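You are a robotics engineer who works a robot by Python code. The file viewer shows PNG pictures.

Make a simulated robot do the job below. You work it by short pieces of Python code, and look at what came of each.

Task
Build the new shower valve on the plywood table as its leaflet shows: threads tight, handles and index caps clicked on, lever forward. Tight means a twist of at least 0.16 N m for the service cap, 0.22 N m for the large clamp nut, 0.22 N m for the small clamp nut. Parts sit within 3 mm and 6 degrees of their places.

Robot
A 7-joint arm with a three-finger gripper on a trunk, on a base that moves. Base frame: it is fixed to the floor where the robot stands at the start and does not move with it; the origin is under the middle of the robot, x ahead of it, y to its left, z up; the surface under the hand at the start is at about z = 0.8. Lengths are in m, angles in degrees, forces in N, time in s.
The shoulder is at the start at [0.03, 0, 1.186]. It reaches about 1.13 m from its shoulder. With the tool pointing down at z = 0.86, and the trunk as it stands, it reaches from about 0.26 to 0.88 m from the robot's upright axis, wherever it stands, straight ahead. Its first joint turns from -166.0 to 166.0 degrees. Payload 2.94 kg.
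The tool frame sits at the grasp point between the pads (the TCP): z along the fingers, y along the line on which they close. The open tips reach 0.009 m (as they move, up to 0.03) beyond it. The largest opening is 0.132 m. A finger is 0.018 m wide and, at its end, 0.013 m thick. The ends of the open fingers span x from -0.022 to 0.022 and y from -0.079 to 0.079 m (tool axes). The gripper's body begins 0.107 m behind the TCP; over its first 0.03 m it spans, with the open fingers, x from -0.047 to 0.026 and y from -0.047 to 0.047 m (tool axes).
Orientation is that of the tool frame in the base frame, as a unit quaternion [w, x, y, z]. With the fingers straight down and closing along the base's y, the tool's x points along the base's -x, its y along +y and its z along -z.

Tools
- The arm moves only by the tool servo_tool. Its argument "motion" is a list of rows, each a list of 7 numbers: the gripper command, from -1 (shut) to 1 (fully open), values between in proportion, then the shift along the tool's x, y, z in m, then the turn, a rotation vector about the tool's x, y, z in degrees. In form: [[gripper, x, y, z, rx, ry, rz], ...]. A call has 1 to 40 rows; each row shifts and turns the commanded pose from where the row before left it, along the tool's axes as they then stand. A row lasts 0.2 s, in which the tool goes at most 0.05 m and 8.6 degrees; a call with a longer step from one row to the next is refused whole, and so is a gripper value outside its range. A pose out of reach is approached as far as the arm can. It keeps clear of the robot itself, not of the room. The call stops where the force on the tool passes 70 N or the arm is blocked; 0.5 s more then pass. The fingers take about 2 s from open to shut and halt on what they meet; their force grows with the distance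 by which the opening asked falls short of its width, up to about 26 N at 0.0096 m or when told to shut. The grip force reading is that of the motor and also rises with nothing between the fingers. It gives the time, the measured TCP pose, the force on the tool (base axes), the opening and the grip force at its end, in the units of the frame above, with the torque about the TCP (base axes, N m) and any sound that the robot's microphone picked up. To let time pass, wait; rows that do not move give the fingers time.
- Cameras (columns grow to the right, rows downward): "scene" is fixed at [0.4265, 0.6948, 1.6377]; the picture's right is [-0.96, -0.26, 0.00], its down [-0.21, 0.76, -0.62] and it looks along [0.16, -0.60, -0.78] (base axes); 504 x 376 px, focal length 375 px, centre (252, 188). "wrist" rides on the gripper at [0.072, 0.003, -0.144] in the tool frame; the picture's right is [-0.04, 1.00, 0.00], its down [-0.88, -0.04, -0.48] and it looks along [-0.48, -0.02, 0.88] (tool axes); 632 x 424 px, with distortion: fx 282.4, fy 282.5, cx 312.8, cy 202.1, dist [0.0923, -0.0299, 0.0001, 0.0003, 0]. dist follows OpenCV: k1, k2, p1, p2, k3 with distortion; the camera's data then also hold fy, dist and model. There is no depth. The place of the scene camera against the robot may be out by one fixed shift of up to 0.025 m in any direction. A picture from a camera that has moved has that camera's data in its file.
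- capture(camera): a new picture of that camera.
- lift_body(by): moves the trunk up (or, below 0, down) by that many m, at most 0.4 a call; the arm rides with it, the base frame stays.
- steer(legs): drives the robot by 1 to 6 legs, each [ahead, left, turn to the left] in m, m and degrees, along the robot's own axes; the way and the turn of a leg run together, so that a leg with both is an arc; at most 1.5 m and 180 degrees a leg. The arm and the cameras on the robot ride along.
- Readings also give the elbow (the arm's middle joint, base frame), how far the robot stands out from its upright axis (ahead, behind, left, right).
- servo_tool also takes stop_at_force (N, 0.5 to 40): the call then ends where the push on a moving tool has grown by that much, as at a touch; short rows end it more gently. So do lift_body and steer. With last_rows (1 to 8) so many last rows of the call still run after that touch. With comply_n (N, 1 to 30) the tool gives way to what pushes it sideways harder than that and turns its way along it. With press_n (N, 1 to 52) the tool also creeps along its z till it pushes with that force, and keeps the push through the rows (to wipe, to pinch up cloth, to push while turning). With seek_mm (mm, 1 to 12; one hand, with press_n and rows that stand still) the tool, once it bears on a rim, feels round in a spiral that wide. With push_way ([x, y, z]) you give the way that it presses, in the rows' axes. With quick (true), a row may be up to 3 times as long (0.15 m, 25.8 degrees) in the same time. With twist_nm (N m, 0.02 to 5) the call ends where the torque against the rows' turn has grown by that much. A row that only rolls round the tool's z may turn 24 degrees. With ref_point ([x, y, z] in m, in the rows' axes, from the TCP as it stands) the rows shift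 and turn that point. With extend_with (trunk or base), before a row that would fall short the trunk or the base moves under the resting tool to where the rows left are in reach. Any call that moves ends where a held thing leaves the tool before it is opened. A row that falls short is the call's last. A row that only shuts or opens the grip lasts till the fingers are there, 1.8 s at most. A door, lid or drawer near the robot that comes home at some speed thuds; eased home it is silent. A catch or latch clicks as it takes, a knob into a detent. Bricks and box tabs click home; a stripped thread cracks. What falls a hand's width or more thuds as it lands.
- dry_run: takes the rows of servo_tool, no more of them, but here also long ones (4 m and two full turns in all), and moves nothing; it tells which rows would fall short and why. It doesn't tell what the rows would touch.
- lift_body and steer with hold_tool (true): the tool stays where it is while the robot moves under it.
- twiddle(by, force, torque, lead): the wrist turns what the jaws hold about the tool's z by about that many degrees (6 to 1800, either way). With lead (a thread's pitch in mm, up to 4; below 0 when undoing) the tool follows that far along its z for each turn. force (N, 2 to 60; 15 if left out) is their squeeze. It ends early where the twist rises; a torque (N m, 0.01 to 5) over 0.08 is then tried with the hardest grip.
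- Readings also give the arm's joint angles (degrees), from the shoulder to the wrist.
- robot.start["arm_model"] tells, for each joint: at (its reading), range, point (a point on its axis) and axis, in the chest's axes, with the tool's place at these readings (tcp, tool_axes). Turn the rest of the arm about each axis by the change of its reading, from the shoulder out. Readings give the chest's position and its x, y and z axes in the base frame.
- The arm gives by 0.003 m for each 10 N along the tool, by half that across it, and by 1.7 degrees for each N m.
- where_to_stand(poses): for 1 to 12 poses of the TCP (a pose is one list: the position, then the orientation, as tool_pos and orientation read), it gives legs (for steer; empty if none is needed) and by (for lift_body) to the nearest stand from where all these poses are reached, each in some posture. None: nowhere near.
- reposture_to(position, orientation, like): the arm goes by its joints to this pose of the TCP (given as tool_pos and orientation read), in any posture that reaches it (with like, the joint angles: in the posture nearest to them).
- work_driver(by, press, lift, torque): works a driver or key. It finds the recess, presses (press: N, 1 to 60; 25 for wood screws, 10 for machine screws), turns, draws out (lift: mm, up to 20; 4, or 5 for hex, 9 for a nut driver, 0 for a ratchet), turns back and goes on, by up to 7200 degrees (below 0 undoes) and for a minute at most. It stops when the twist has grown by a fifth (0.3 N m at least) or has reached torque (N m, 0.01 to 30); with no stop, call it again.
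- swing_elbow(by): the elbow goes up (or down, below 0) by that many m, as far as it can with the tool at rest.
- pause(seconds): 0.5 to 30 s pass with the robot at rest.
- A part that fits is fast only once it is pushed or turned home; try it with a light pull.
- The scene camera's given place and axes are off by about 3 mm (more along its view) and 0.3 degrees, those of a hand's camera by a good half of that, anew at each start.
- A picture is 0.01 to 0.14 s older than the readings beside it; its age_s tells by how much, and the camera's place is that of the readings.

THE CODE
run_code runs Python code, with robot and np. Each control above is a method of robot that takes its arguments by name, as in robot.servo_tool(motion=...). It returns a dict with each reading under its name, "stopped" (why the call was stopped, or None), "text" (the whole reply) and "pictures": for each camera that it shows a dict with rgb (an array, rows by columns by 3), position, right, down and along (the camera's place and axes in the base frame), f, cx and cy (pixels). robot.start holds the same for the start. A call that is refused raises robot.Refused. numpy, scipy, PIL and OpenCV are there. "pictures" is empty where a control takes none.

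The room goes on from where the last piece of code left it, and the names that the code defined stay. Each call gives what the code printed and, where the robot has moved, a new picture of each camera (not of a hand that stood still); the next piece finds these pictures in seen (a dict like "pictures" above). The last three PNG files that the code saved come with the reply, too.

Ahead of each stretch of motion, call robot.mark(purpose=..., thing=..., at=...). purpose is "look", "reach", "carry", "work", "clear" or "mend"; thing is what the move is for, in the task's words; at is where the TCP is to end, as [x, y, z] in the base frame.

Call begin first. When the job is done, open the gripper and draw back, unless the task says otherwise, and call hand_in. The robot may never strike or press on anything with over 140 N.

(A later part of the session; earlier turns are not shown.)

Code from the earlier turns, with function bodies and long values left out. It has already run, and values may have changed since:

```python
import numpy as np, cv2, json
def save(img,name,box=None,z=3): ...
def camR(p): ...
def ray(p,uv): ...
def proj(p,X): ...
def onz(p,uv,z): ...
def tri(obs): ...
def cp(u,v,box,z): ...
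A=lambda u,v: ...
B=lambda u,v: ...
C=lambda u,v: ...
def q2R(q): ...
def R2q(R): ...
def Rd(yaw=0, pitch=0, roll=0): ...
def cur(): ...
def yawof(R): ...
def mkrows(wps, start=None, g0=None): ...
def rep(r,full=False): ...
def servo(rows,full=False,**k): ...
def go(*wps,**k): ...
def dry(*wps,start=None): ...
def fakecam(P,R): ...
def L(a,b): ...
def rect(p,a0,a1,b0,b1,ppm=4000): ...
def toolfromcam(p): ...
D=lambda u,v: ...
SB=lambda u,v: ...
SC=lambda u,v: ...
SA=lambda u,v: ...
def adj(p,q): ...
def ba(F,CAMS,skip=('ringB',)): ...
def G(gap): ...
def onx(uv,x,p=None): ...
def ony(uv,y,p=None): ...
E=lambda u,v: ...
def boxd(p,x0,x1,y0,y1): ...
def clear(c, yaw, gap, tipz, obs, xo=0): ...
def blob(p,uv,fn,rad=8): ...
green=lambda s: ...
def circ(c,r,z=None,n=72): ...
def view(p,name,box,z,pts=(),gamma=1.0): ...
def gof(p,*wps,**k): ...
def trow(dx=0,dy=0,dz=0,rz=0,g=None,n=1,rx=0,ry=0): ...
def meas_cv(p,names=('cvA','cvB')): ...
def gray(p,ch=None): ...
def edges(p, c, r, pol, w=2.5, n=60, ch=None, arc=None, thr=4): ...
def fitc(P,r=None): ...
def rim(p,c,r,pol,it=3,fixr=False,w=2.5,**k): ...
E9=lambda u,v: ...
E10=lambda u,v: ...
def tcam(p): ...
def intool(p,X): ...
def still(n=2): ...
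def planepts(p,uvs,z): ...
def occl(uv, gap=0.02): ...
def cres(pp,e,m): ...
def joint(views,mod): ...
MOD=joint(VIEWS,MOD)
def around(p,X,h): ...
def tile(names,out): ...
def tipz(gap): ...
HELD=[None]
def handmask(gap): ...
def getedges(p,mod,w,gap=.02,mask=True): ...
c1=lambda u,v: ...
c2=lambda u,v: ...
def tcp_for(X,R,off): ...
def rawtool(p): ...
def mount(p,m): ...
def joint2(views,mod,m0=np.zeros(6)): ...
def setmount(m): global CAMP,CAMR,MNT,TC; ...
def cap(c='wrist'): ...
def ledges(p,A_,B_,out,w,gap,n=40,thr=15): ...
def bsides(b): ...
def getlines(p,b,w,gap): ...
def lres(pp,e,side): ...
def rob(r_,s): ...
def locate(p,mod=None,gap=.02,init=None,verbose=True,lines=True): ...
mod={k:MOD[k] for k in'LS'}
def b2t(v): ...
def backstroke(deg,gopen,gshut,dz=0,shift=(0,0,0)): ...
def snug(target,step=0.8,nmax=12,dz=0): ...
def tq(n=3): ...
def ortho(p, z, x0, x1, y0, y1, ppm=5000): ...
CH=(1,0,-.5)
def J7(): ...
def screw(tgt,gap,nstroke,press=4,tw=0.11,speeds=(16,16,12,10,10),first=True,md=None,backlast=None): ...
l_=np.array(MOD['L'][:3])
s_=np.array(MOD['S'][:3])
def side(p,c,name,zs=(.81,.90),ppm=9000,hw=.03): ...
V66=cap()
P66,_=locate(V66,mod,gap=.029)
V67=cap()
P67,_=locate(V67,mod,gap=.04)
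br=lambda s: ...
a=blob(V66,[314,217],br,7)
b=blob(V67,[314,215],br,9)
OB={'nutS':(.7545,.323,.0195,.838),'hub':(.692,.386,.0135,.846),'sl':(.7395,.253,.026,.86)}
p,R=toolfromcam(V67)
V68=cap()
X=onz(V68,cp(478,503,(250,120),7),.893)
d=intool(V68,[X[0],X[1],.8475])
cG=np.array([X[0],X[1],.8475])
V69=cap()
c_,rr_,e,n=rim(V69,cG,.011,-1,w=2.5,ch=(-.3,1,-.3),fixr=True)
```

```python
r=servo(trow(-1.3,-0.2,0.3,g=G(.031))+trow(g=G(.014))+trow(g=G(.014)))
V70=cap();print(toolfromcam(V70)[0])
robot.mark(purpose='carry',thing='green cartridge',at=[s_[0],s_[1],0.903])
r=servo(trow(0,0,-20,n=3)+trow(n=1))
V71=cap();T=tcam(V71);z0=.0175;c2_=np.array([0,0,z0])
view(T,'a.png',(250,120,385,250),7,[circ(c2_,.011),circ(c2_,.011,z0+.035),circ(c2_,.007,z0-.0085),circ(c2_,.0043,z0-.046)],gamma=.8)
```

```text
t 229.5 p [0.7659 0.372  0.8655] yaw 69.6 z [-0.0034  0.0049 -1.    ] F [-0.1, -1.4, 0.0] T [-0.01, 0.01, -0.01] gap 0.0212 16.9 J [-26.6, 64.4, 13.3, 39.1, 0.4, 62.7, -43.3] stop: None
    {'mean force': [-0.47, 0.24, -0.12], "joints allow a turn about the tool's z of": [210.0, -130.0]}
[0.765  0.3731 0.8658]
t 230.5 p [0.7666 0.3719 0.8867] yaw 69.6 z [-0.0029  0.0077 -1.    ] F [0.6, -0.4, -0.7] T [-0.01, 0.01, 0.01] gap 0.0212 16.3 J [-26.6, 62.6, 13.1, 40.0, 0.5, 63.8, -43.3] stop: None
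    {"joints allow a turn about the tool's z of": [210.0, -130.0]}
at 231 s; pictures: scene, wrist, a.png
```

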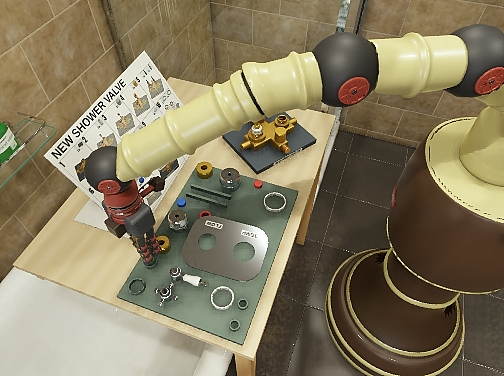

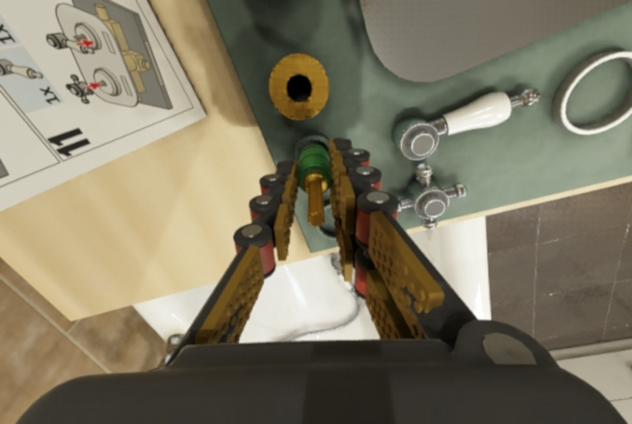

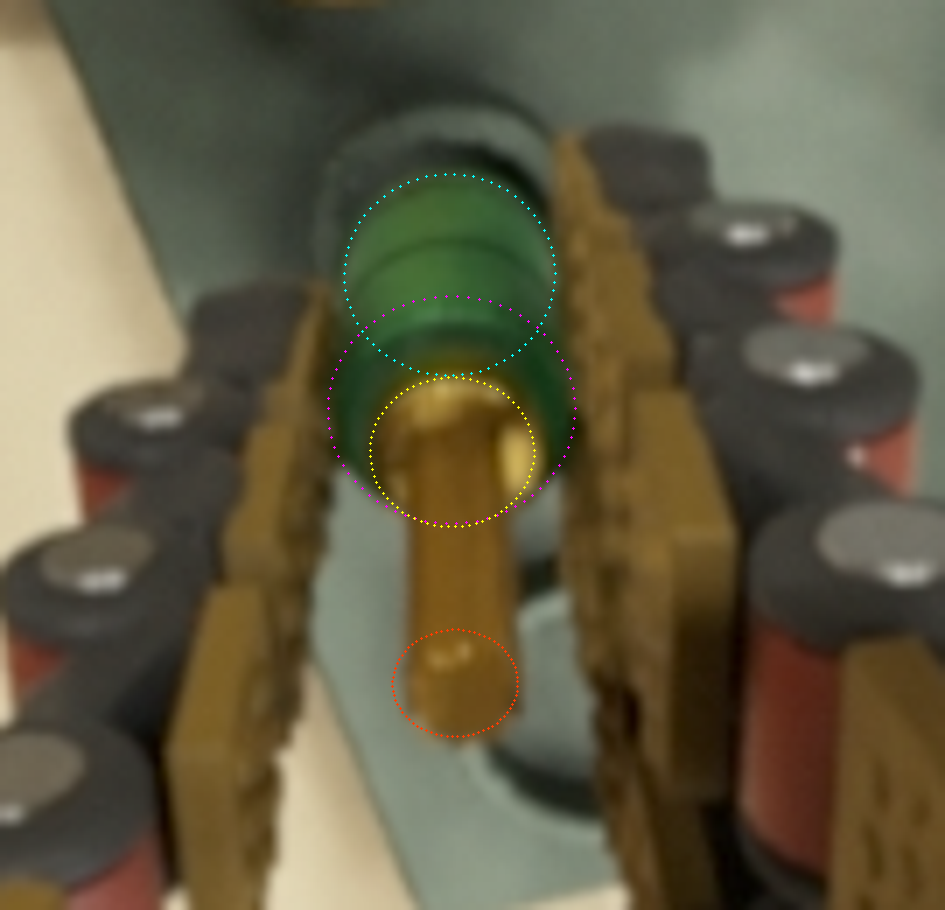

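```python
HELD[0]=(.011,-.029,.053);off=np.array([0,.3,53]);Rb=Rd(75);H=tcp_for([s_[0],s_[1],s_[2]+.011],Rb,off)
p,R=toolfromcam(V71)
r=gof(V71,(p+[0,-.002,.03],None,None,.02),(p+[-.018,-.035,.066],None,None,.03),([.575,.02,.958],Rb,None,.046),([.553,-.07,.958],Rb,None,.04),(H+[-.002,.02,.016],Rb,None,.03),(H+[0,0,.008],Rb,None,.016),(H,None,None,.01),*still(3))
modS={'S':MOD['S']}
V72=cap();P72,_=locate(V72,{},gap=.021);d=intool(P72,s_);print(d)
T,R=toolfromcam(P72)
view(P72,'a.png',(250,105,385,240),7,[circ(s_,.012),T+R.apply(circ(off/1000,.011)),circ(s_,.0145),T+R.apply(circ(off/1000,.0043,-.029))],gamma=.8)
```

```text
t 236.1 p [ 0.5647 -0.162   0.936 ] yaw 74.7 z [ 0.0028 -0.0004 -1.    ] F [-0.1, -0.3, -1.5] T [-0.02, 0.02, -0.04] gap 0.0212 16.1 J [17.0, 16.2, 35.5, 90.0, 0.1, 37.9, -91.7] stop: None
    {'mean force': [-0.02, 0.04, -0.84], "joints allow a turn about the tool's z of": [260.0, -80.0]}
loc [-0.71  1.28 -0.12  0.04  0.02  0.05] {0: 16, 2: 13, 3: 35} rms 0.15
[ 1.32  1.06 64.12]
at 236 s; pictures: scene, wrist, a.png
```

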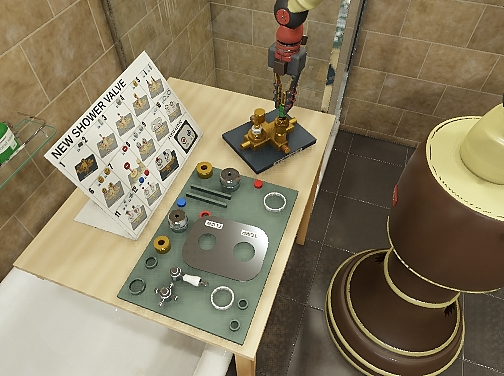

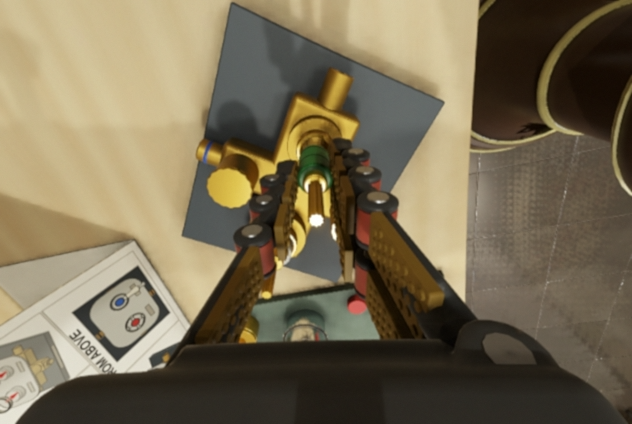

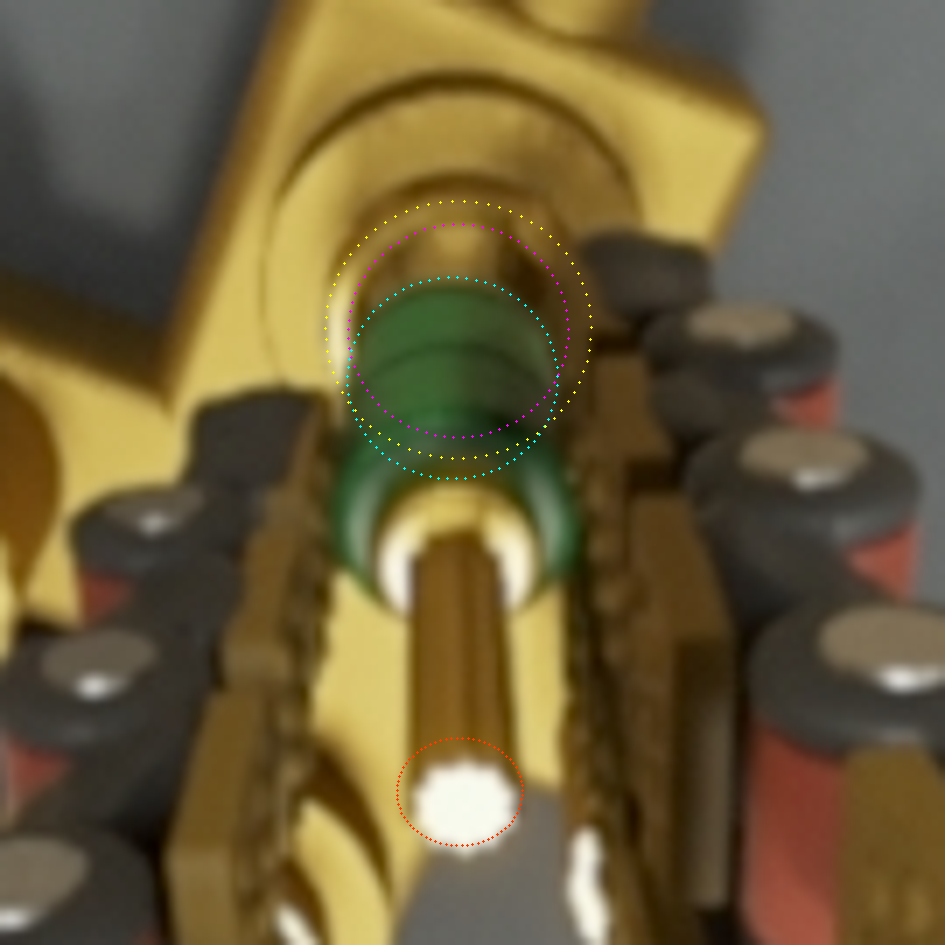

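```python
off=np.array([-.3,.3,53])
r=servo(trow(1.2,0.6,8.5,n=2)+trow(n=2),stop_at_force=4)
V73=cap();P73,_=locate(V73,{},gap=.021);d=intool(P73,s_);print(d)
T,R=toolfromcam(P73)
view(P73,'a.png',(275,115,355,190),10,[circ(s_,.012),T+R.apply(circ(off/1000,.011))],gamma=.8)
e=d-off
if np.hypot(e[0],e[1])<1.6 and not r['stopped']:
    r=servo(trow(e[0]*.7,e[1]*.7,1.5)+trow(0,0,28,n=9),stop_at_force=5)
    V74=cap();P74,_=locate(V74,{},gap=.021);print(intool(P74,s_),toolfromcam(P74)[0])
    view(P74,'b.png',(250,110,385,240),6,[circ(s_,.012)],gamma=.8)
```

```text
t 237.0 p [ 0.5625 -0.1638  0.9289] yaw 74.7 z [ 0.0028 -0.0004 -1.    ] F [-0.1, -0.2, -0.8] T [0.0, -0.01, -0.01] gap 0.0212 16.7 J [17.2, 16.8, 36.0, 89.9, 0.2, 37.0, -92.0] stop: None
    {'mean force': [0.1, -0.19, -0.65], "joints allow a turn about the tool's z of": [260.0, -80.0]}
loc [ 0.26 -0.77  0.53 -0.02 -0.02  0.02] {0: 16, 2: 13, 3: 34} rms 0.18
[-0.2   0.47 55.36]
t 239.8 p [ 0.5628 -0.1632  0.9007] yaw 74.7 z [ 0.0044  0.0008 -1.    ] F [0.7, 2.4, -0.3] T [0.08, -0.05, 0.02] gap 0.0212 16.6 J [17.2, 19.0, 37.1, 89.1, 0.4, 34.4, -92.3] stop: stopped in row 10: the force on the tool changed by as much as was asked; the commanded pose now lies on the row's line, as far along as the tool got
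    {"joints allow a turn about the tool's z of": [260.0, -80.0], 'stopped in row 10': "the force on the tool changed by as much as was asked; the commanded pose now lies on the row's line, as far along as the tool got"}
loc [-1.23  0.34  0.3   0.02  0.05  0.02] {0: 16, 2: 12, 3: 34} rms 0.13
[ 0.12  0.18 28.36] [ 0.5619 -0.162   0.9012]
at 240 s; pictures: scene, wrist, a.png, b.png
```

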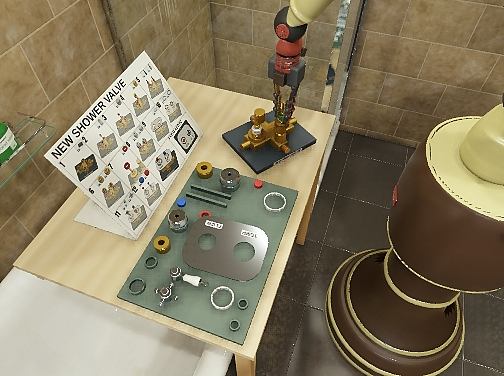

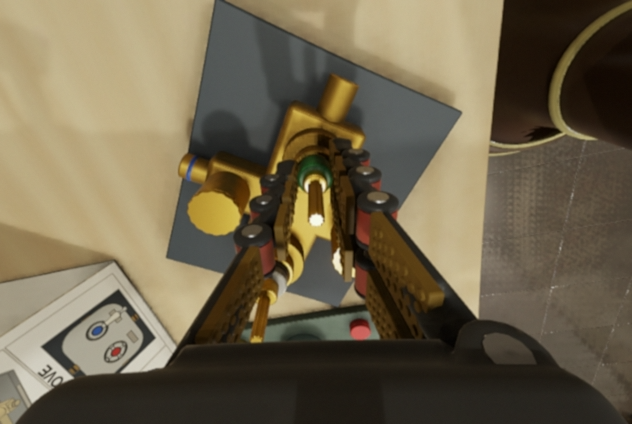

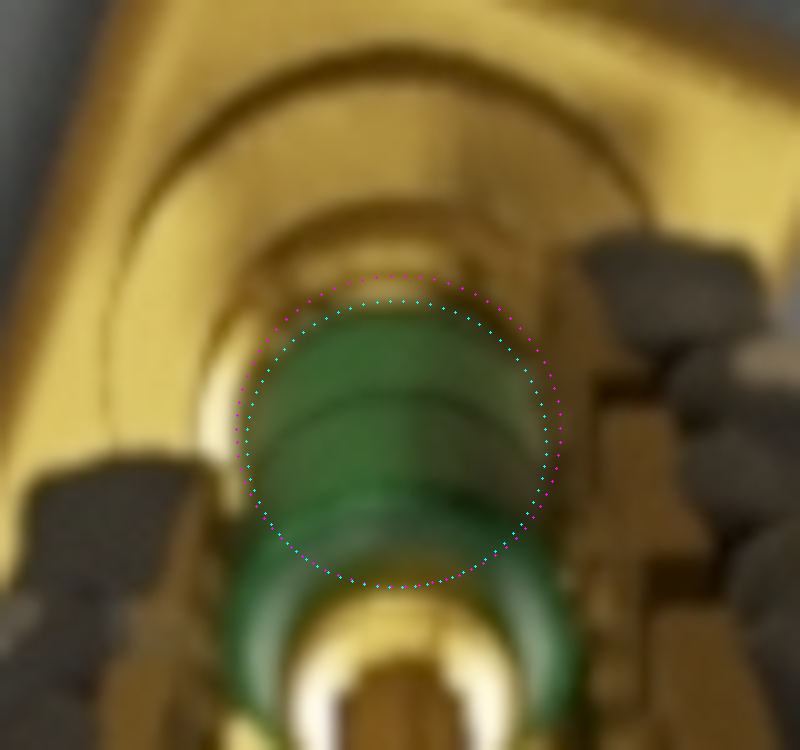

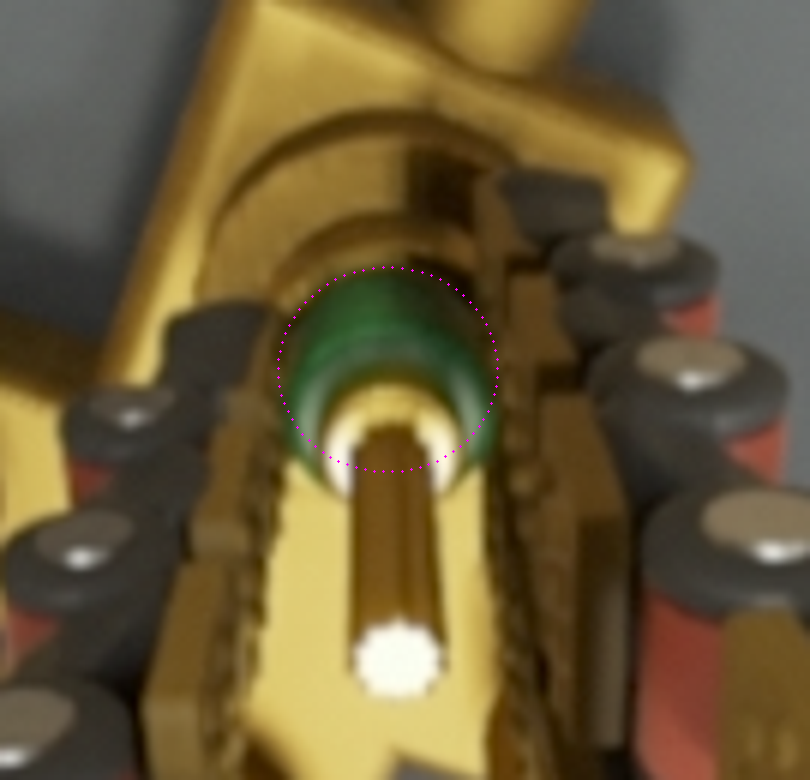

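```python
HELD[0]=None
robot.mark(purpose='clear',thing='green cartridge',at=[s_[0],s_[1],0.965])
r=servo(trow(0,0,-0.6)+trow(g=G(.034))+trow(n=1,g=G(.034)))
V75=cap();P75,_=locate(V75,{},gap=.034)
a=blob(V74,[316,220],br,7);b=blob(V75,[315,217],br,9);print(a,b,[(z,onz(P74,a,z),onz(P75,b,z)) for z in(.926,.93)])
nL=np.array([.7365,.0645,.8365]);p,R=toolfromcam(V75)
robot.mark(purpose='reach',thing='large clamp nut',at=[nL[0],nL[1],0.851])
r=gof(V75,(p+[0,0,.04],None,None,.02),(p+[0,0,.068],None,None,.025),([.66,-.04,.975],Rd(90),G(.05),.04),([nL[0]-.008,nL[1]-.01,.93],Rd(103),G(.06),.035),([nL[0],nL[1],.90],Rd(105),None,.02),([nL[0],nL[1],.88],None,None,.012),*still(3))
V76=cap()
c_,rr_,e,n=rim(V76,nL,.023,-1,w=6,ch=CH);print(c_,rr_,e,n,intool(V76,c_))
c2_,r2_,e,n=rim(V76,c_,.0095,1,w=4,ch=CH);print(c2_,r2_,e,n,intool(V76,c2_))
view(V76,'a.png',(230,90,410,240),6,[circ(c_,rr_),circ(c_,rr_,.8125),circ(c2_,r2_)])
```

```text
t 241.3 p [ 0.5624 -0.1642  0.9015] yaw 74.7 z [ 0.0016  0.0012 -1.    ] F [0.6, -0.3, 0.1] T [0.01, -0.02, 0.01] gap 0.0339 0.0 J [17.3, 19.0, 37.1, 89.1, 0.4, 34.5, -92.3] stop: None
    {'mean force': [0.47, 0.04, -0.02], "joints allow a turn about the tool's z of": [260.0, -80.0]}
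loc [-0.58 -0.23  0.85  0.05 -0.01  0.02] {0: 14, 2: 14, 3: 35} rms 0.20
[315.8469 219.9549] [313.2834 219.8062] [(0.926, array([ 0.5623, -0.1581,  0.926 ]), array([ 0.5629, -0.1596,  0.926 ])), (0.93, array([ 0.5616, -0.1605,  0.93  ]), array([ 0.5621, -0.162 ,  0.93  ]))]
t 245.9 p [0.7361 0.0641 0.8803] yaw 105.3 z [-0.0028 -0.0004 -1.    ] F [-0.2, -0.4, 0.6] T [-0.02, 0.0, 0.02] gap 0.06 0.0 J [-5.1, 40.9, 27.0, 64.5, 0.0, 47.4, -100.2] stop: None
    {'mean force': [-0.22, 0.06, -0.1], "joints allow a turn about the tool's z of": [270.0, -70.0]}
[0.7381 0.0657 0.8365] 0.022950548219214478 0.09 60 [-0.56 -2.64 43.28]
[0.7381 0.0656 0.8365] 0.009614531562014994 0.11 56 [-0.49 -2.62 43.28]
at 246 s; pictures: scene, wrist, a.png
```

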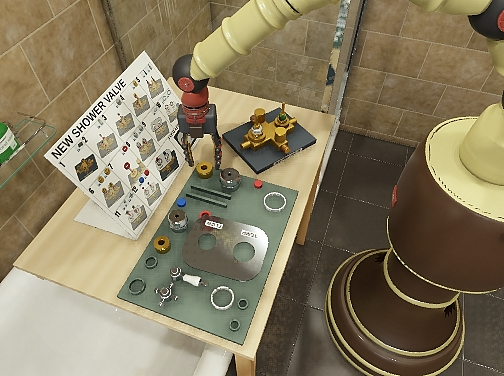

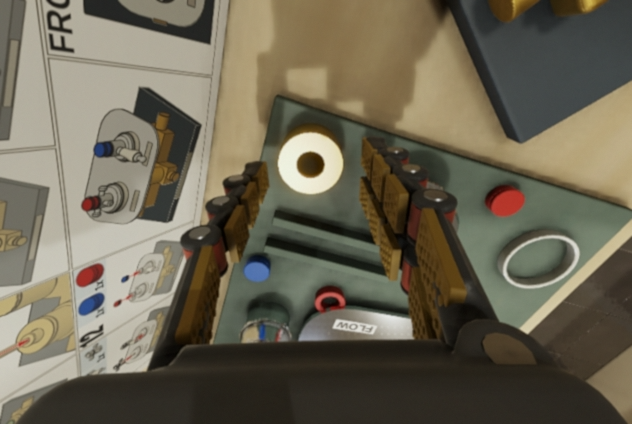

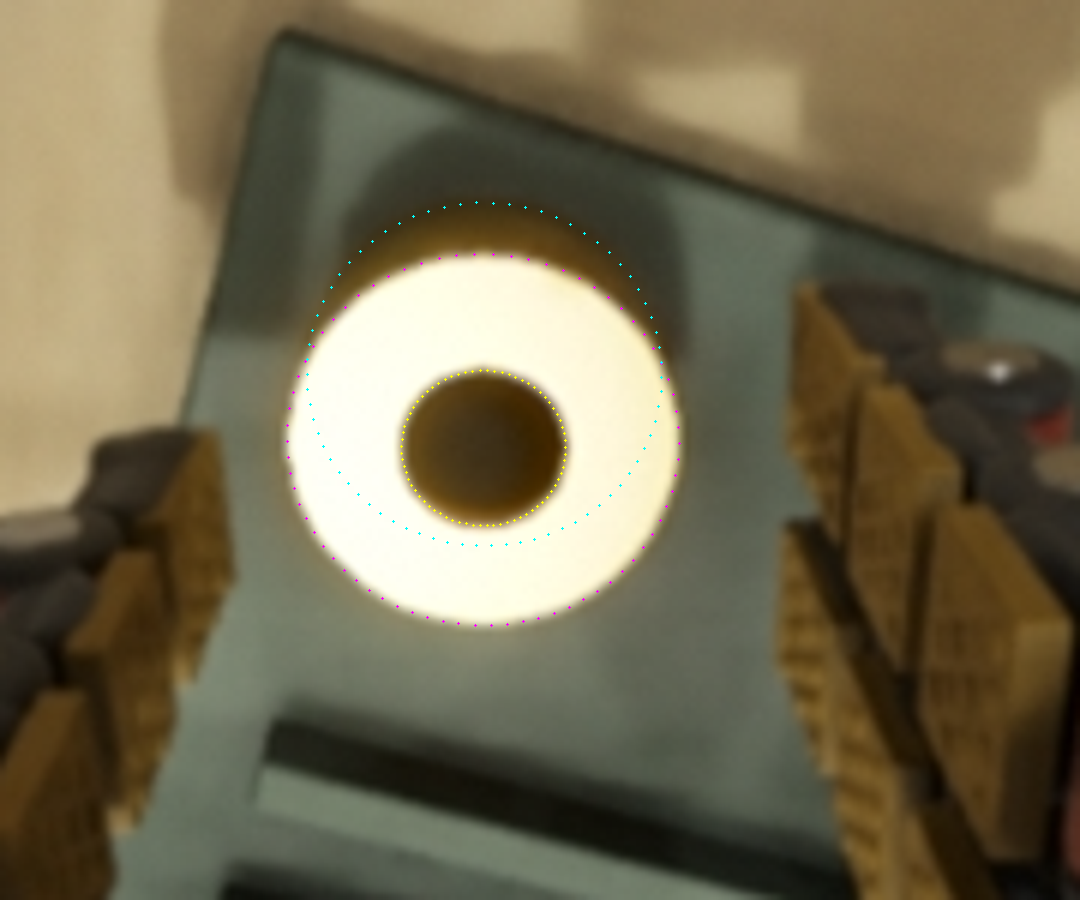

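```python
def grab(p,c_,r0,ztop,gopen,gshut,ch=CH,pol=-1,inner=None,first=11,lim=3,fix=False):
    d=intool(p,c_)
    r=servo(trow(d[0]*.9,d[1]*.9,first,n=2)+trow(0,0,d[2]-ztop-first,n=3)+trow(n=2),stop_at_force=4)
    V=cap();c_,rr_,e,n=rim(V,c_,r0,pol,w=5,ch=ch,fixr=fix);d=intool(V,c_);print(c_,rr_,e,n,d)
    if r['stopped'] or np.hypot(d[0],d[1])>lim or abs(rr_-r0)>.001: print('NOT CLOSED');return V,c_
    r=servo(trow(d[0]*.7,d[1]*.7,0,g=G(gopen-.005))+trow(g=G(gshut))+trow(g=G(gshut)))
    V=cap();c_,rr_,e,n=rim(V,c_,r0,pol,w=3,ch=ch,fixr=fix);print(c_,rr_,e,n,intool(V,c_));return V,c_
V77,c_=grab(V76,c_,.0096,14,.06,.03,pol=1)
view(V77,'a.png',(240,110,395,245),6,[circ(c_,.023),circ(c_,.023,.8125),circ(c_,.0096)],gamma=.8)
```

```text
t 247.6 p [0.7384 0.0649 0.8521] yaw 105.3 z [-0.0028 -0.0004 -1.    ] F [0.1, 0.3, -0.1] T [-0.02, 0.0, 0.0] gap 0.06 0.1 J [-5.2, 43.6, 27.3, 63.1, 0.0, 45.9, -100.1] stop: None
    {'mean force': [-0.04, 0.34, -0.08], "joints allow a turn about the tool's z of": [270.0, -70.0]}
[0.7364 0.0653 0.8365] 0.00967195745539286 0.11 51 [ 0.19  0.04 14.4 ]
t 249.0 p [0.738  0.0652 0.8524] yaw 105.4 z [-0.0064 -0.0052 -1.    ] F [0.3, 0.7, 0.9] T [0.06, 0.0, -0.01] gap 0.0457 25.7 J [-5.2, 43.6, 27.3, 63.0, -0.1, 46.1, -100.0] stop: None
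    {'mean force': [0.0, 1.04, 0.19], "joints allow a turn about the tool's z of": [270.0, -70.0]}
[0.7372 0.0654 0.8365] 0.009728205319471935 0.08 51 [ 0.78 -0.15 15.53]
at 249 s; pictures: scene, wrist, a.png
```

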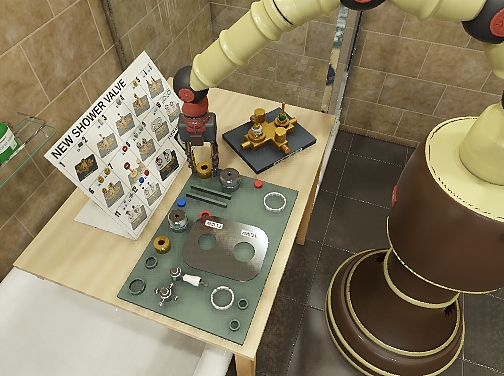

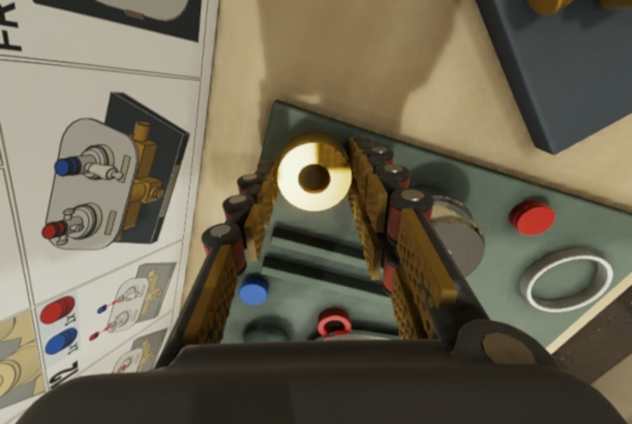

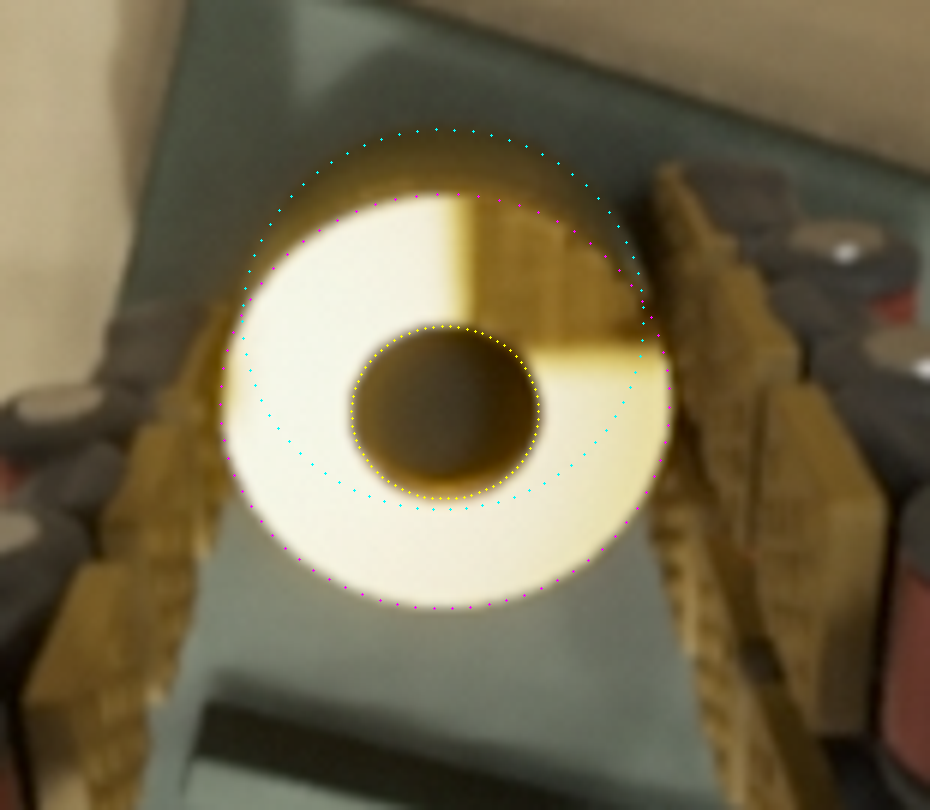

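```python
HELD[0]=(.023,.015,.039);off=np.array([.9,-.1,39]);Rb=Rd(153);H=tcp_for([l_[0],l_[1],.937],Rb,off)
robot.mark(purpose='carry',thing='large clamp nut',at=[l_[0],l_[1],0.905])
p,R=toolfromcam(V77)
r=gof(V77,(p+[0,0,.03],None,None,.015),(p+[-.02,-.025,.09],Rd(117),None,.03),(H+[.025,.033,.008],Rd(146),None,.035),(H+[0,0,.006],Rb,None,.02),(H,None,None,.01),*still(3))
V78=cap();P78,_=locate(V78,{},gap=.046);d=intool(P78,l_);print(d)
c_,rr_,e,n=rim(tcam(V78),[.0009,0,.015],.0097,1,ch=CH);print(c_*1000,rr_,e,n)
view(P78,'a.png',(150,20,480,280),4.5,[circ(l_,.0183),circ(l_,.0043,.928),circ(s_,.0043,.928),circ(s_,.011,.881)],gamma=.8)
if np.hypot(d[0],d[1])<5 and not r['stopped']:
    r=servo(trow((d[0]-off[0])*.9,(d[1]-off[1])*.9,8,n=1)+trow(0,0,d[2]-8-46.5,n=6)+trow(n=2),stop_at_force=4)
    V79=cap();P79,_=locate(V79,{},gap=.046);d=intool(P79,l_);print(d)
    view(P79,'b.png',(240,110,395,245),6,[circ(l_,.0087,.895),circ(l_,.0043,.928)],gamma=.8)
```

```text
t 253.1 p [ 0.6207 -0.0871  0.9758] yaw 152.5 z [-0.0024 -0.0015 -1.    ] F [-0.6, 0.4, -1.2] T [-0.01, 0.03, 0.0] gap 0.0457 25.8 J [8.4, 18.6, 31.7, 84.5, -0.1, 45.0, -160.9] stop: None
    {'mean force': [0.26, 0.05, -1.19], "joints allow a turn about the tool's z of": [330.0, -10.0]}
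loc [-0.41 -1.22 -1.   -0.01 -0.03  0.08] {0: 32, 1: 27, 3: 12} rms 0.22
[  2.67  -0.75 104.17]
[ 1.3335 -0.5081 15.    ] 0.009848288748771371 0.34 60
t 255.9 p [ 0.6239 -0.0876  0.9162] yaw 152.7 z [ 0.0058 -0.0014 -1.    ] F [0.6, -0.2, -2.2] T [-0.03, -0.03, 0.01] gap 0.0457 26.2 J [8.6, 22.8, 34.1, 83.3, 0.2, 39.2, -161.3] stop: None
    {'mean force': [-0.11, -0.38, -1.23], "joints allow a turn about the tool's z of": [330.0, -10.0]}
loc [-0.66 -0.47 -1.41  0.08 -0.04  0.04] {0: 28, 1: 23, 2: 14, 3: 21} rms 0.23
[-0.19  0.02 45.64]
at 256 s; pictures: scene, wrist, a.png, b.png
```

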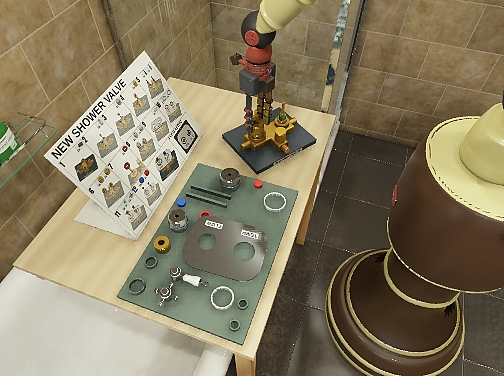

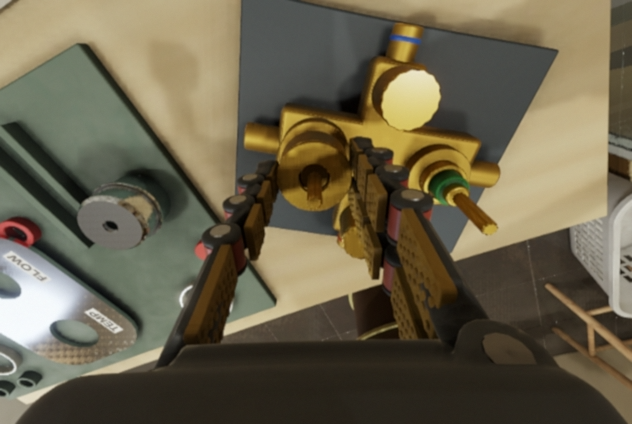

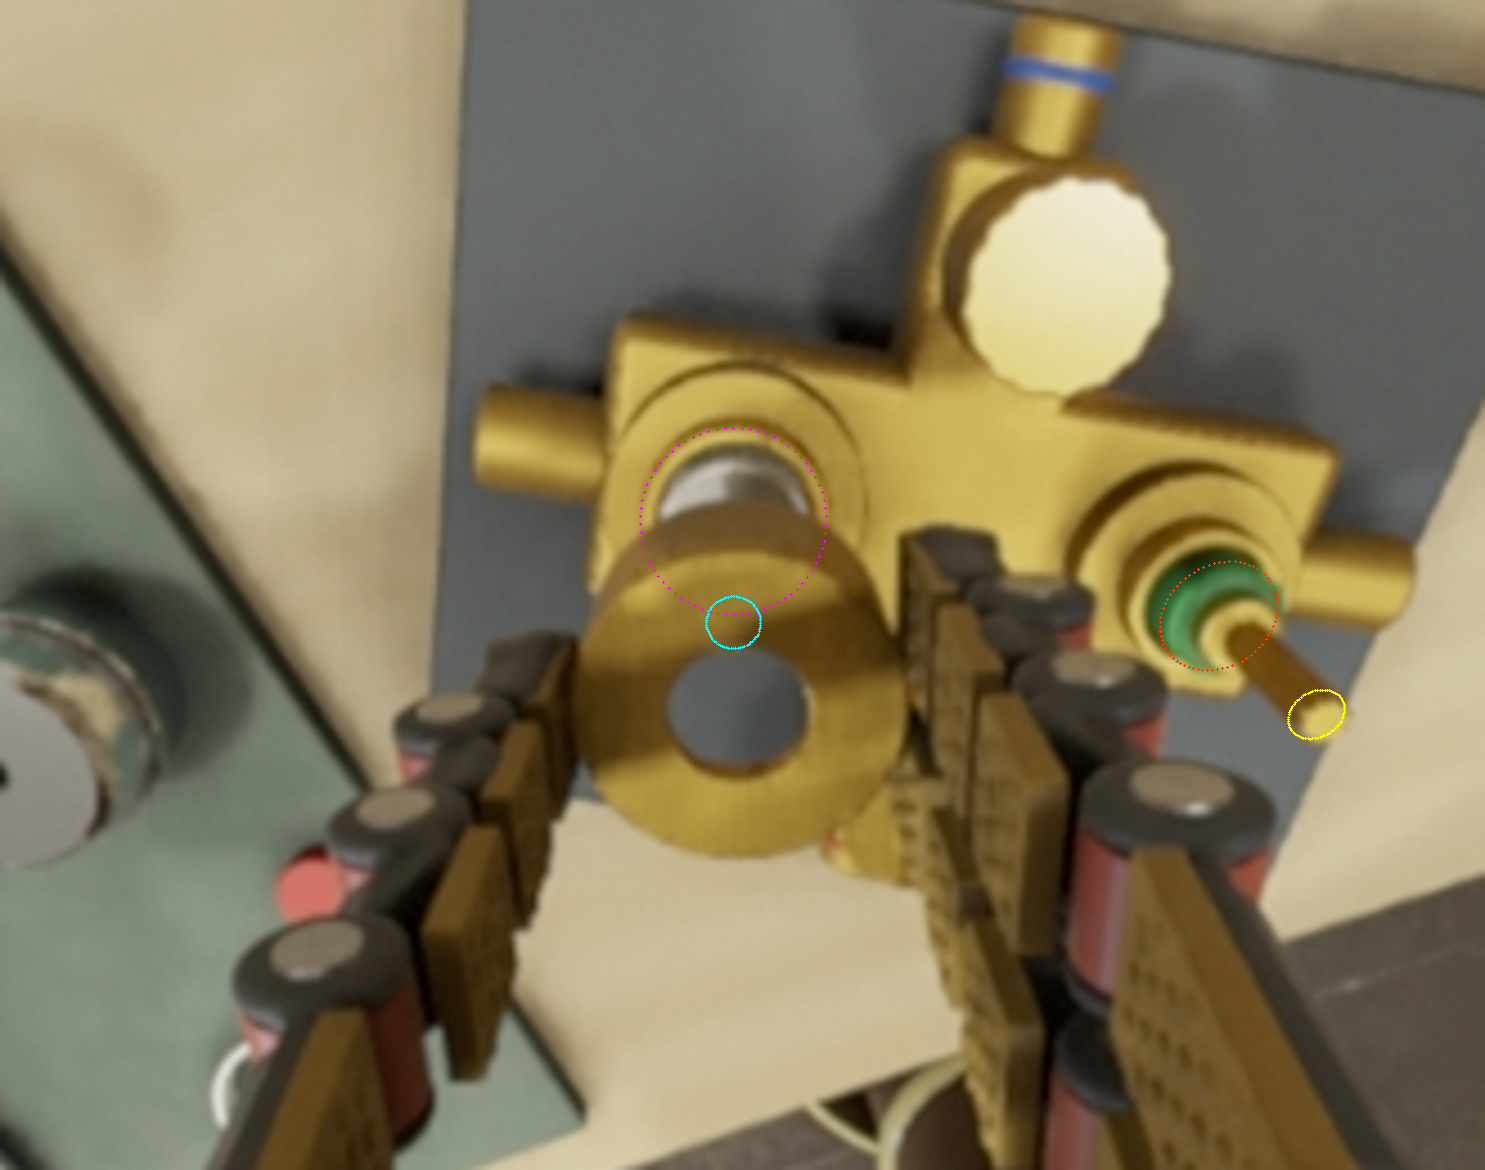

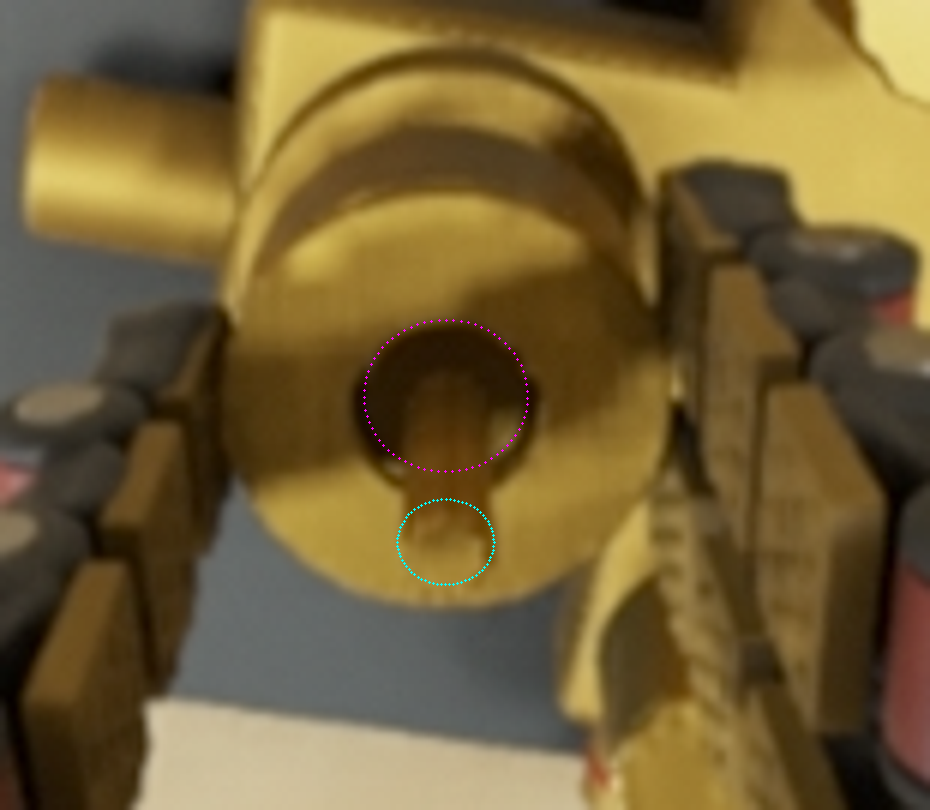

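```python
r=servo(trow(-1.0,0.2,1.5)+trow(0,0,20,n=8),stop_at_force=5)
V80=cap();P80,_=locate(V80,{},gap=.046);print(intool(P80,l_),toolfromcam(P80)[0])
c_,rr_,e,n=rim(tcam(V80),[.0009,0,.015],.023,-1,ch=CH);print(c_*1000,rr_,e,n)
view(P80,'b.png',(240,110,395,245),6,[circ(l_,.0087,.895),circ(l_,.0043,.928)],gamma=.8)
```

```text
t 257.7 p [ 0.6225 -0.0877  0.9073] yaw 152.7 z [ 0.0039 -0.0009 -1.    ] F [-0.6, 1.1, -0.9] T [-0.01, -0.01, -0.01] gap 0.0457 25.4 J [8.5, 23.5, 34.5, 83.2, 0.1, 38.3, -161.3] stop: stopped in row 7: the force on the tool changed by as much as was asked; the commanded pose now lies on the row's line, as far along as the tool got
    {"joints allow a turn about the tool's z of": [330.0, -10.0], 'stopped in row 7': "the force on the tool changed by as much as was asked; the commanded pose now lies on the row's line, as far along as the tool got"}
loc [-0.16 -0.54 -0.47  0.04 -0.01  0.03] {0: 27, 1: 23, 2: 13, 3: 21} rms 0.16
[ 1.35 -0.43 35.32] [ 0.6211 -0.0882  0.9068]
[ 0.8812 -0.2517 15.    ] 0.02289445994454647 0.28 49
at 258 s; pictures: scene, wrist, b.png
```

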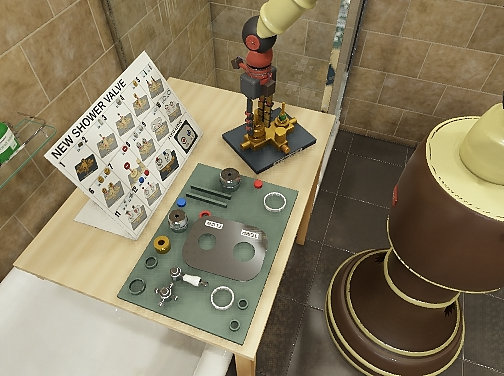

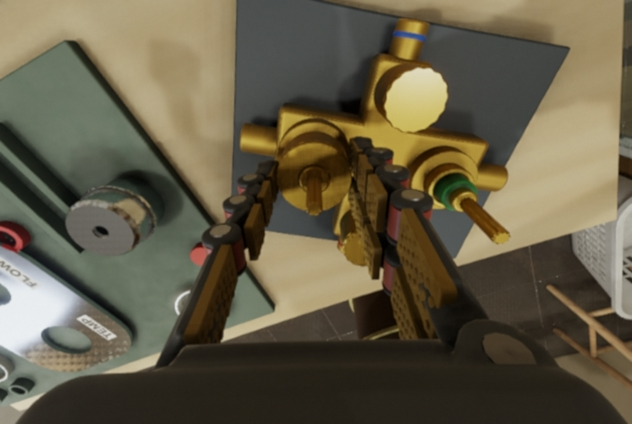

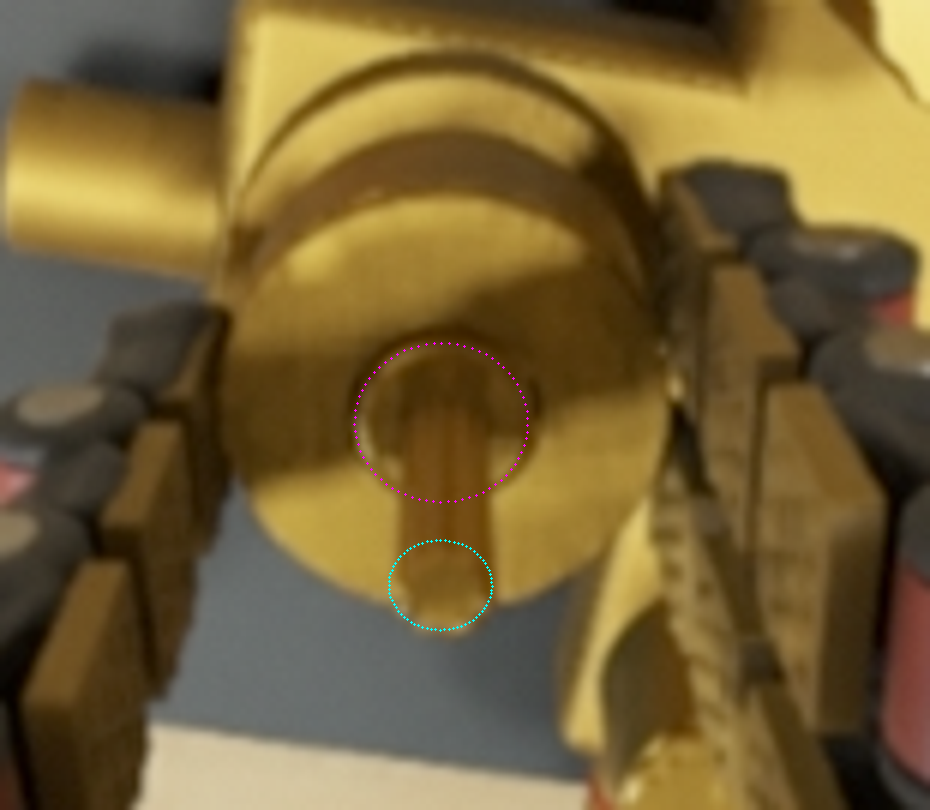

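```python
robot.mark(purpose='work',thing='large clamp nut',at=[l_[0],l_[1],0.901])
mod={}
r=screw(l_,.046,4,tw=0.15,speeds=(14,14,12,10))
```

```text
t 263.0 p [ 0.6228 -0.088   0.9043] yaw -173.5 z [ 0.  0. -1.] F [0.2, 0.4, 1.6] T [0.07, -0.04, 0.0] gap 0.0453 26.1 J [8.6, 23.9, 34.3, 83.0, 0.0, 38.4, 165.1] stop: None
    {"joints allow a turn about the tool's z of": [0.0, -330.0]}
   stroke 0 total 326 [ 1.43 -0.49 33.98] z 0.9055 [-0.3 -1.5 -0.4  0.  -0.  -0. ]
t 268.1 p [ 0.6228 -0.0874  0.9048] yaw 154.6 z [ 0.002  -0.0004 -1.    ] F [0.5, -0.7, -0.2] T [0.03, 0.0, 0.0] gap 0.0459 25.9 J [8.6, 23.7, 34.6, 82.9, 0.3, 38.3, -163.4] stop: None
    {'mean force': [0.21, 0.18, 0.08], "joints allow a turn about the tool's z of": [330.0, -10.0]}
t 273.5 p [ 0.6223 -0.0869  0.9026] yaw -173.9 z [ 0.0081 -0.0016 -1.    ] F [-0.1, -2.2, 2.8] T [-0.03, 0.08, 0.07] gap 0.0452 26.0 J [8.5, 23.8, 34.7, 83.0, 0.0, 37.8, 165.4] stop: None
    {"joints allow a turn about the tool's z of": [0.0, -330.0]}
   stroke 1 total 655 [ 1.06 -0.43 31.82] z 0.9033 [-1.5 -1.2  0.2 -0.   0.1 -0. ]
t 278.9 p [ 0.6225 -0.0873  0.902 ] yaw 154.6 z [ 0.0011 -0.0043 -1.    ] F [0.0, -0.3, 0.1] T [0.0, -0.01, 0.0] gap 0.0458 26.3 J [8.4, 23.9, 34.8, 82.8, -0.2, 38.2, -163.0] stop: None
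    {'mean force': [0.12, 0.07, 0.16], "joints allow a turn about the tool's z of": [330.0, 0.0]}
t 285.0 p [ 0.6223 -0.089   0.9006] yaw -173.5 z [ 0.0002 -0.004  -1.    ] F [-1.2, 0.4, 3.1] T [-0.01, 0.0, 0.0] gap 0.0458 26.1 J [8.5, 24.3, 34.6, 82.8, -0.2, 38.0, 165.0] stop: None
    {"joints allow a turn about the tool's z of": [0.0, -330.0]}
   stroke 2 total 983 [ 1.61 -0.57 29.36] z 0.9008 [-0.2 -1.2  0.1 -0.   0.   0.1]
t 290.4 p [ 0.6231 -0.0891  0.8988] yaw 154.8 z [-0.0004 -0.002  -1.    ] F [0.4, -0.4, 0.8] T [-0.02, 0.04, -0.04] gap 0.0453 26.2 J [8.5, 24.2, 34.7, 82.7, 0.0, 38.0, -163.3] stop: None
    {'mean force': [-0.04, 0.12, 0.17], "joints allow a turn about the tool's z of": [330.0, 0.0]}
t 293.4 p [ 0.625  -0.0888  0.8982] yaw 47.3 z [-0.0016  0.0037 -1.    ] F [-0.5, -0.8, 0.4] T [0.05, 0.08, -0.23] gap 0.0453 25.6 J [8.6, 24.5, 34.6, 82.5, 0.2, 38.3, -56.0] stop: stopped in row 13: the torque grew by the amount asked; the commanded pose is now the measured one
    {"joints allow a turn about the tool's z of": [220.0, -110.0], 'stopped in row 13': 'the torque grew by the amount asked; the commanded pose is now the measured one'}
   stroke 3 total 1090 [ 0.27  0.09 27.86] z 0.8993 [-0.7 -0.1  1.1  0.  -0.   0. ]
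at 293 s; pictures: scene, wrist
```

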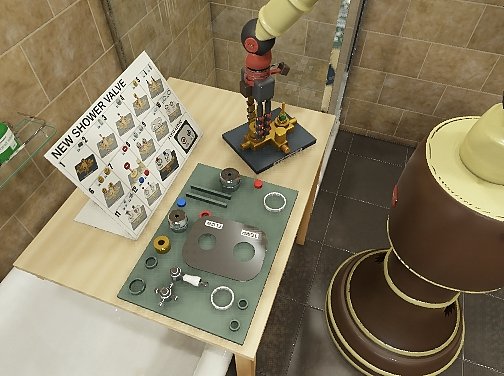

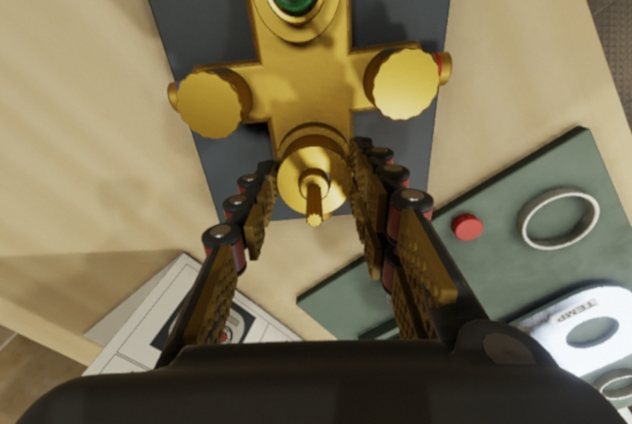

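```python
r=snug(0.30,step=2.0,nmax=8);tq(2)
```

```text
0 J7 -55.4 yaw 46.3 [0.0, 0.02, 0.32] [-1.4, 0.2, -0.3] []
[0.29, 0.24] 0.265
at 294 s; pictures: scene, wrist
```

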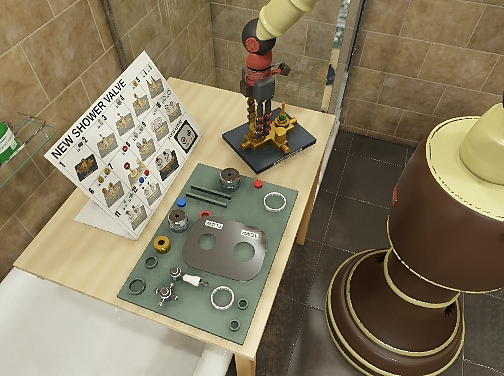

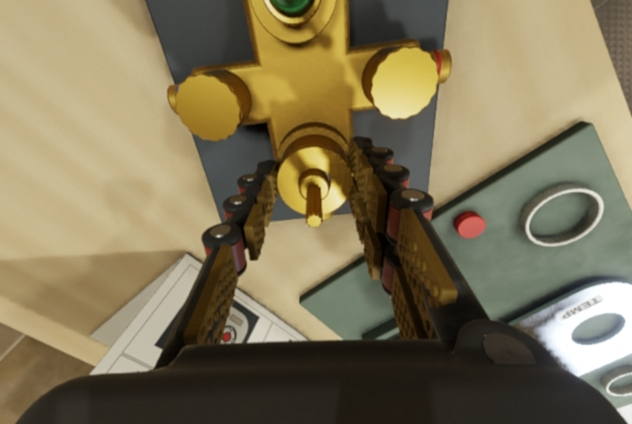

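```python
r=servo(trow(rz=3,n=3)+trow(n=1),twist_nm=0.12);tq(2)
V81=cap();P81,_=locate(V81,{},gap=.046)
```

```text
t 295.7 p [ 0.6246 -0.0891  0.8983] yaw 43.2 z [ 0.  0. -1.] F [-0.6, -1.7, -0.4] T [-0.03, 0.04, 0.33] gap 0.0453 25.7 J [8.5, 24.3, 34.7, 82.7, -0.1, 37.9, -51.7] stop: None
    {"joints allow a turn about the tool's z of": [220.0, -120.0]}
[0.3, 0.21] 0.255
loc [-0.48 -0.89  0.1  -0.02  0.01 -0.1 ] {0: 10, 2: 22, 3: 20} rms 0.22
at 296 s; pictures: scene, wrist
```

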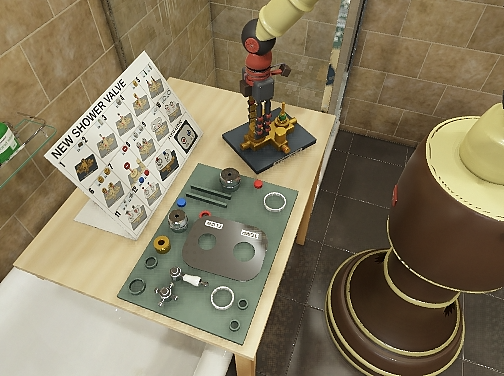

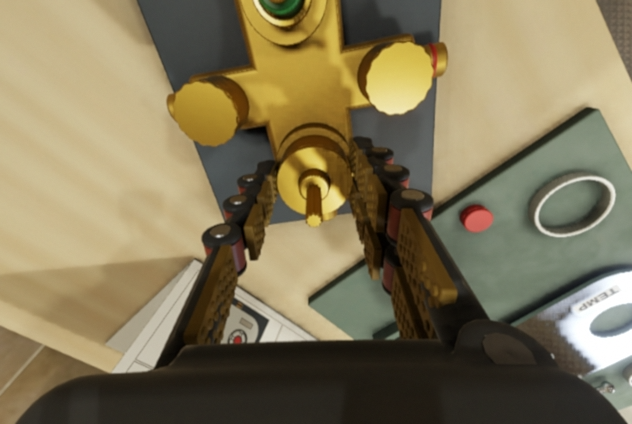

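```python
HELD[0]=None
robot.mark(purpose='clear',thing='large clamp nut',at=[l_[0],l_[1],0.965])
r=servo(trow(g=G(.055)))
V82=cap();p,R=toolfromcam(V82)
nS=np.array([.7545,.323,.837])
robot.mark(purpose='reach',thing='small clamp nut',at=[nS[0],nS[1],0.851])
r=gof(V82,(p+[0,0,.04],None,None,.02),(p+[.012,.012,.066],None,None,.025),([.65,-.02,.965],Rd(50),None,.035),([nS[0]-.005,nS[1]-.015,.925],Rd(88),G(.053),.048),([nS[0],nS[1],.90],Rd(90),None,.022),([nS[0],nS[1],.88],None,None,.012),*still(3))
V83=cap()
c_,rr_,e,n=rim(V83,nS,.0195,-1,w=7,ch=CH);print(c_,rr_,e,n,intool(V83,c_))
c2_,r2_,e,n=rim(V83,c_,.008,1,w=4,ch=CH);print(c2_,r2_,e,n,intool(V83,c2_))
view(V83,'a.png',(230,90,410,240),5,[circ(c_,rr_),circ(c_,rr_,.8125),circ(c2_,r2_)])
```

```text
t 297.1 p [ 0.6247 -0.0869  0.8998] yaw 42.8 z [-0.0011 -0.0026 -1.    ] F [0.2, 0.3, -0.2] T [0.01, 0.02, 0.0] gap 0.0544 0.0 J [8.5, 24.3, 34.6, 82.7, -0.1, 38.0, -51.0] stop: None
    {'mean force': [-0.33, -1.41, -0.71], "joints allow a turn about the tool's z of": [220.0, -120.0]}
t 302.0 p [0.7548 0.3214 0.8823] yaw 89.8 z [ 0.0014 -0.0014 -1.    ] F [0.2, -0.1, 0.2] T [-0.02, 0.03, 0.01] gap 0.0535 0.0 J [-23.9, 55.8, 17.9, 47.5, 0.0, 58.4, -65.9] stop: None
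    {'mean force': [-0.13, 0.11, -0.24], "joints allow a turn about the tool's z of": [230.0, -100.0]}
[0.7559 0.3241 0.837 ] 0.019043414457492486 0.31 57 [-1.4  -0.61 44.46]
[0.756  0.3243 0.837 ] 0.007998700472425247 0.1 60 [-1.53 -0.67 44.46]
at 302 s; pictures: scene, wrist, a.png
```

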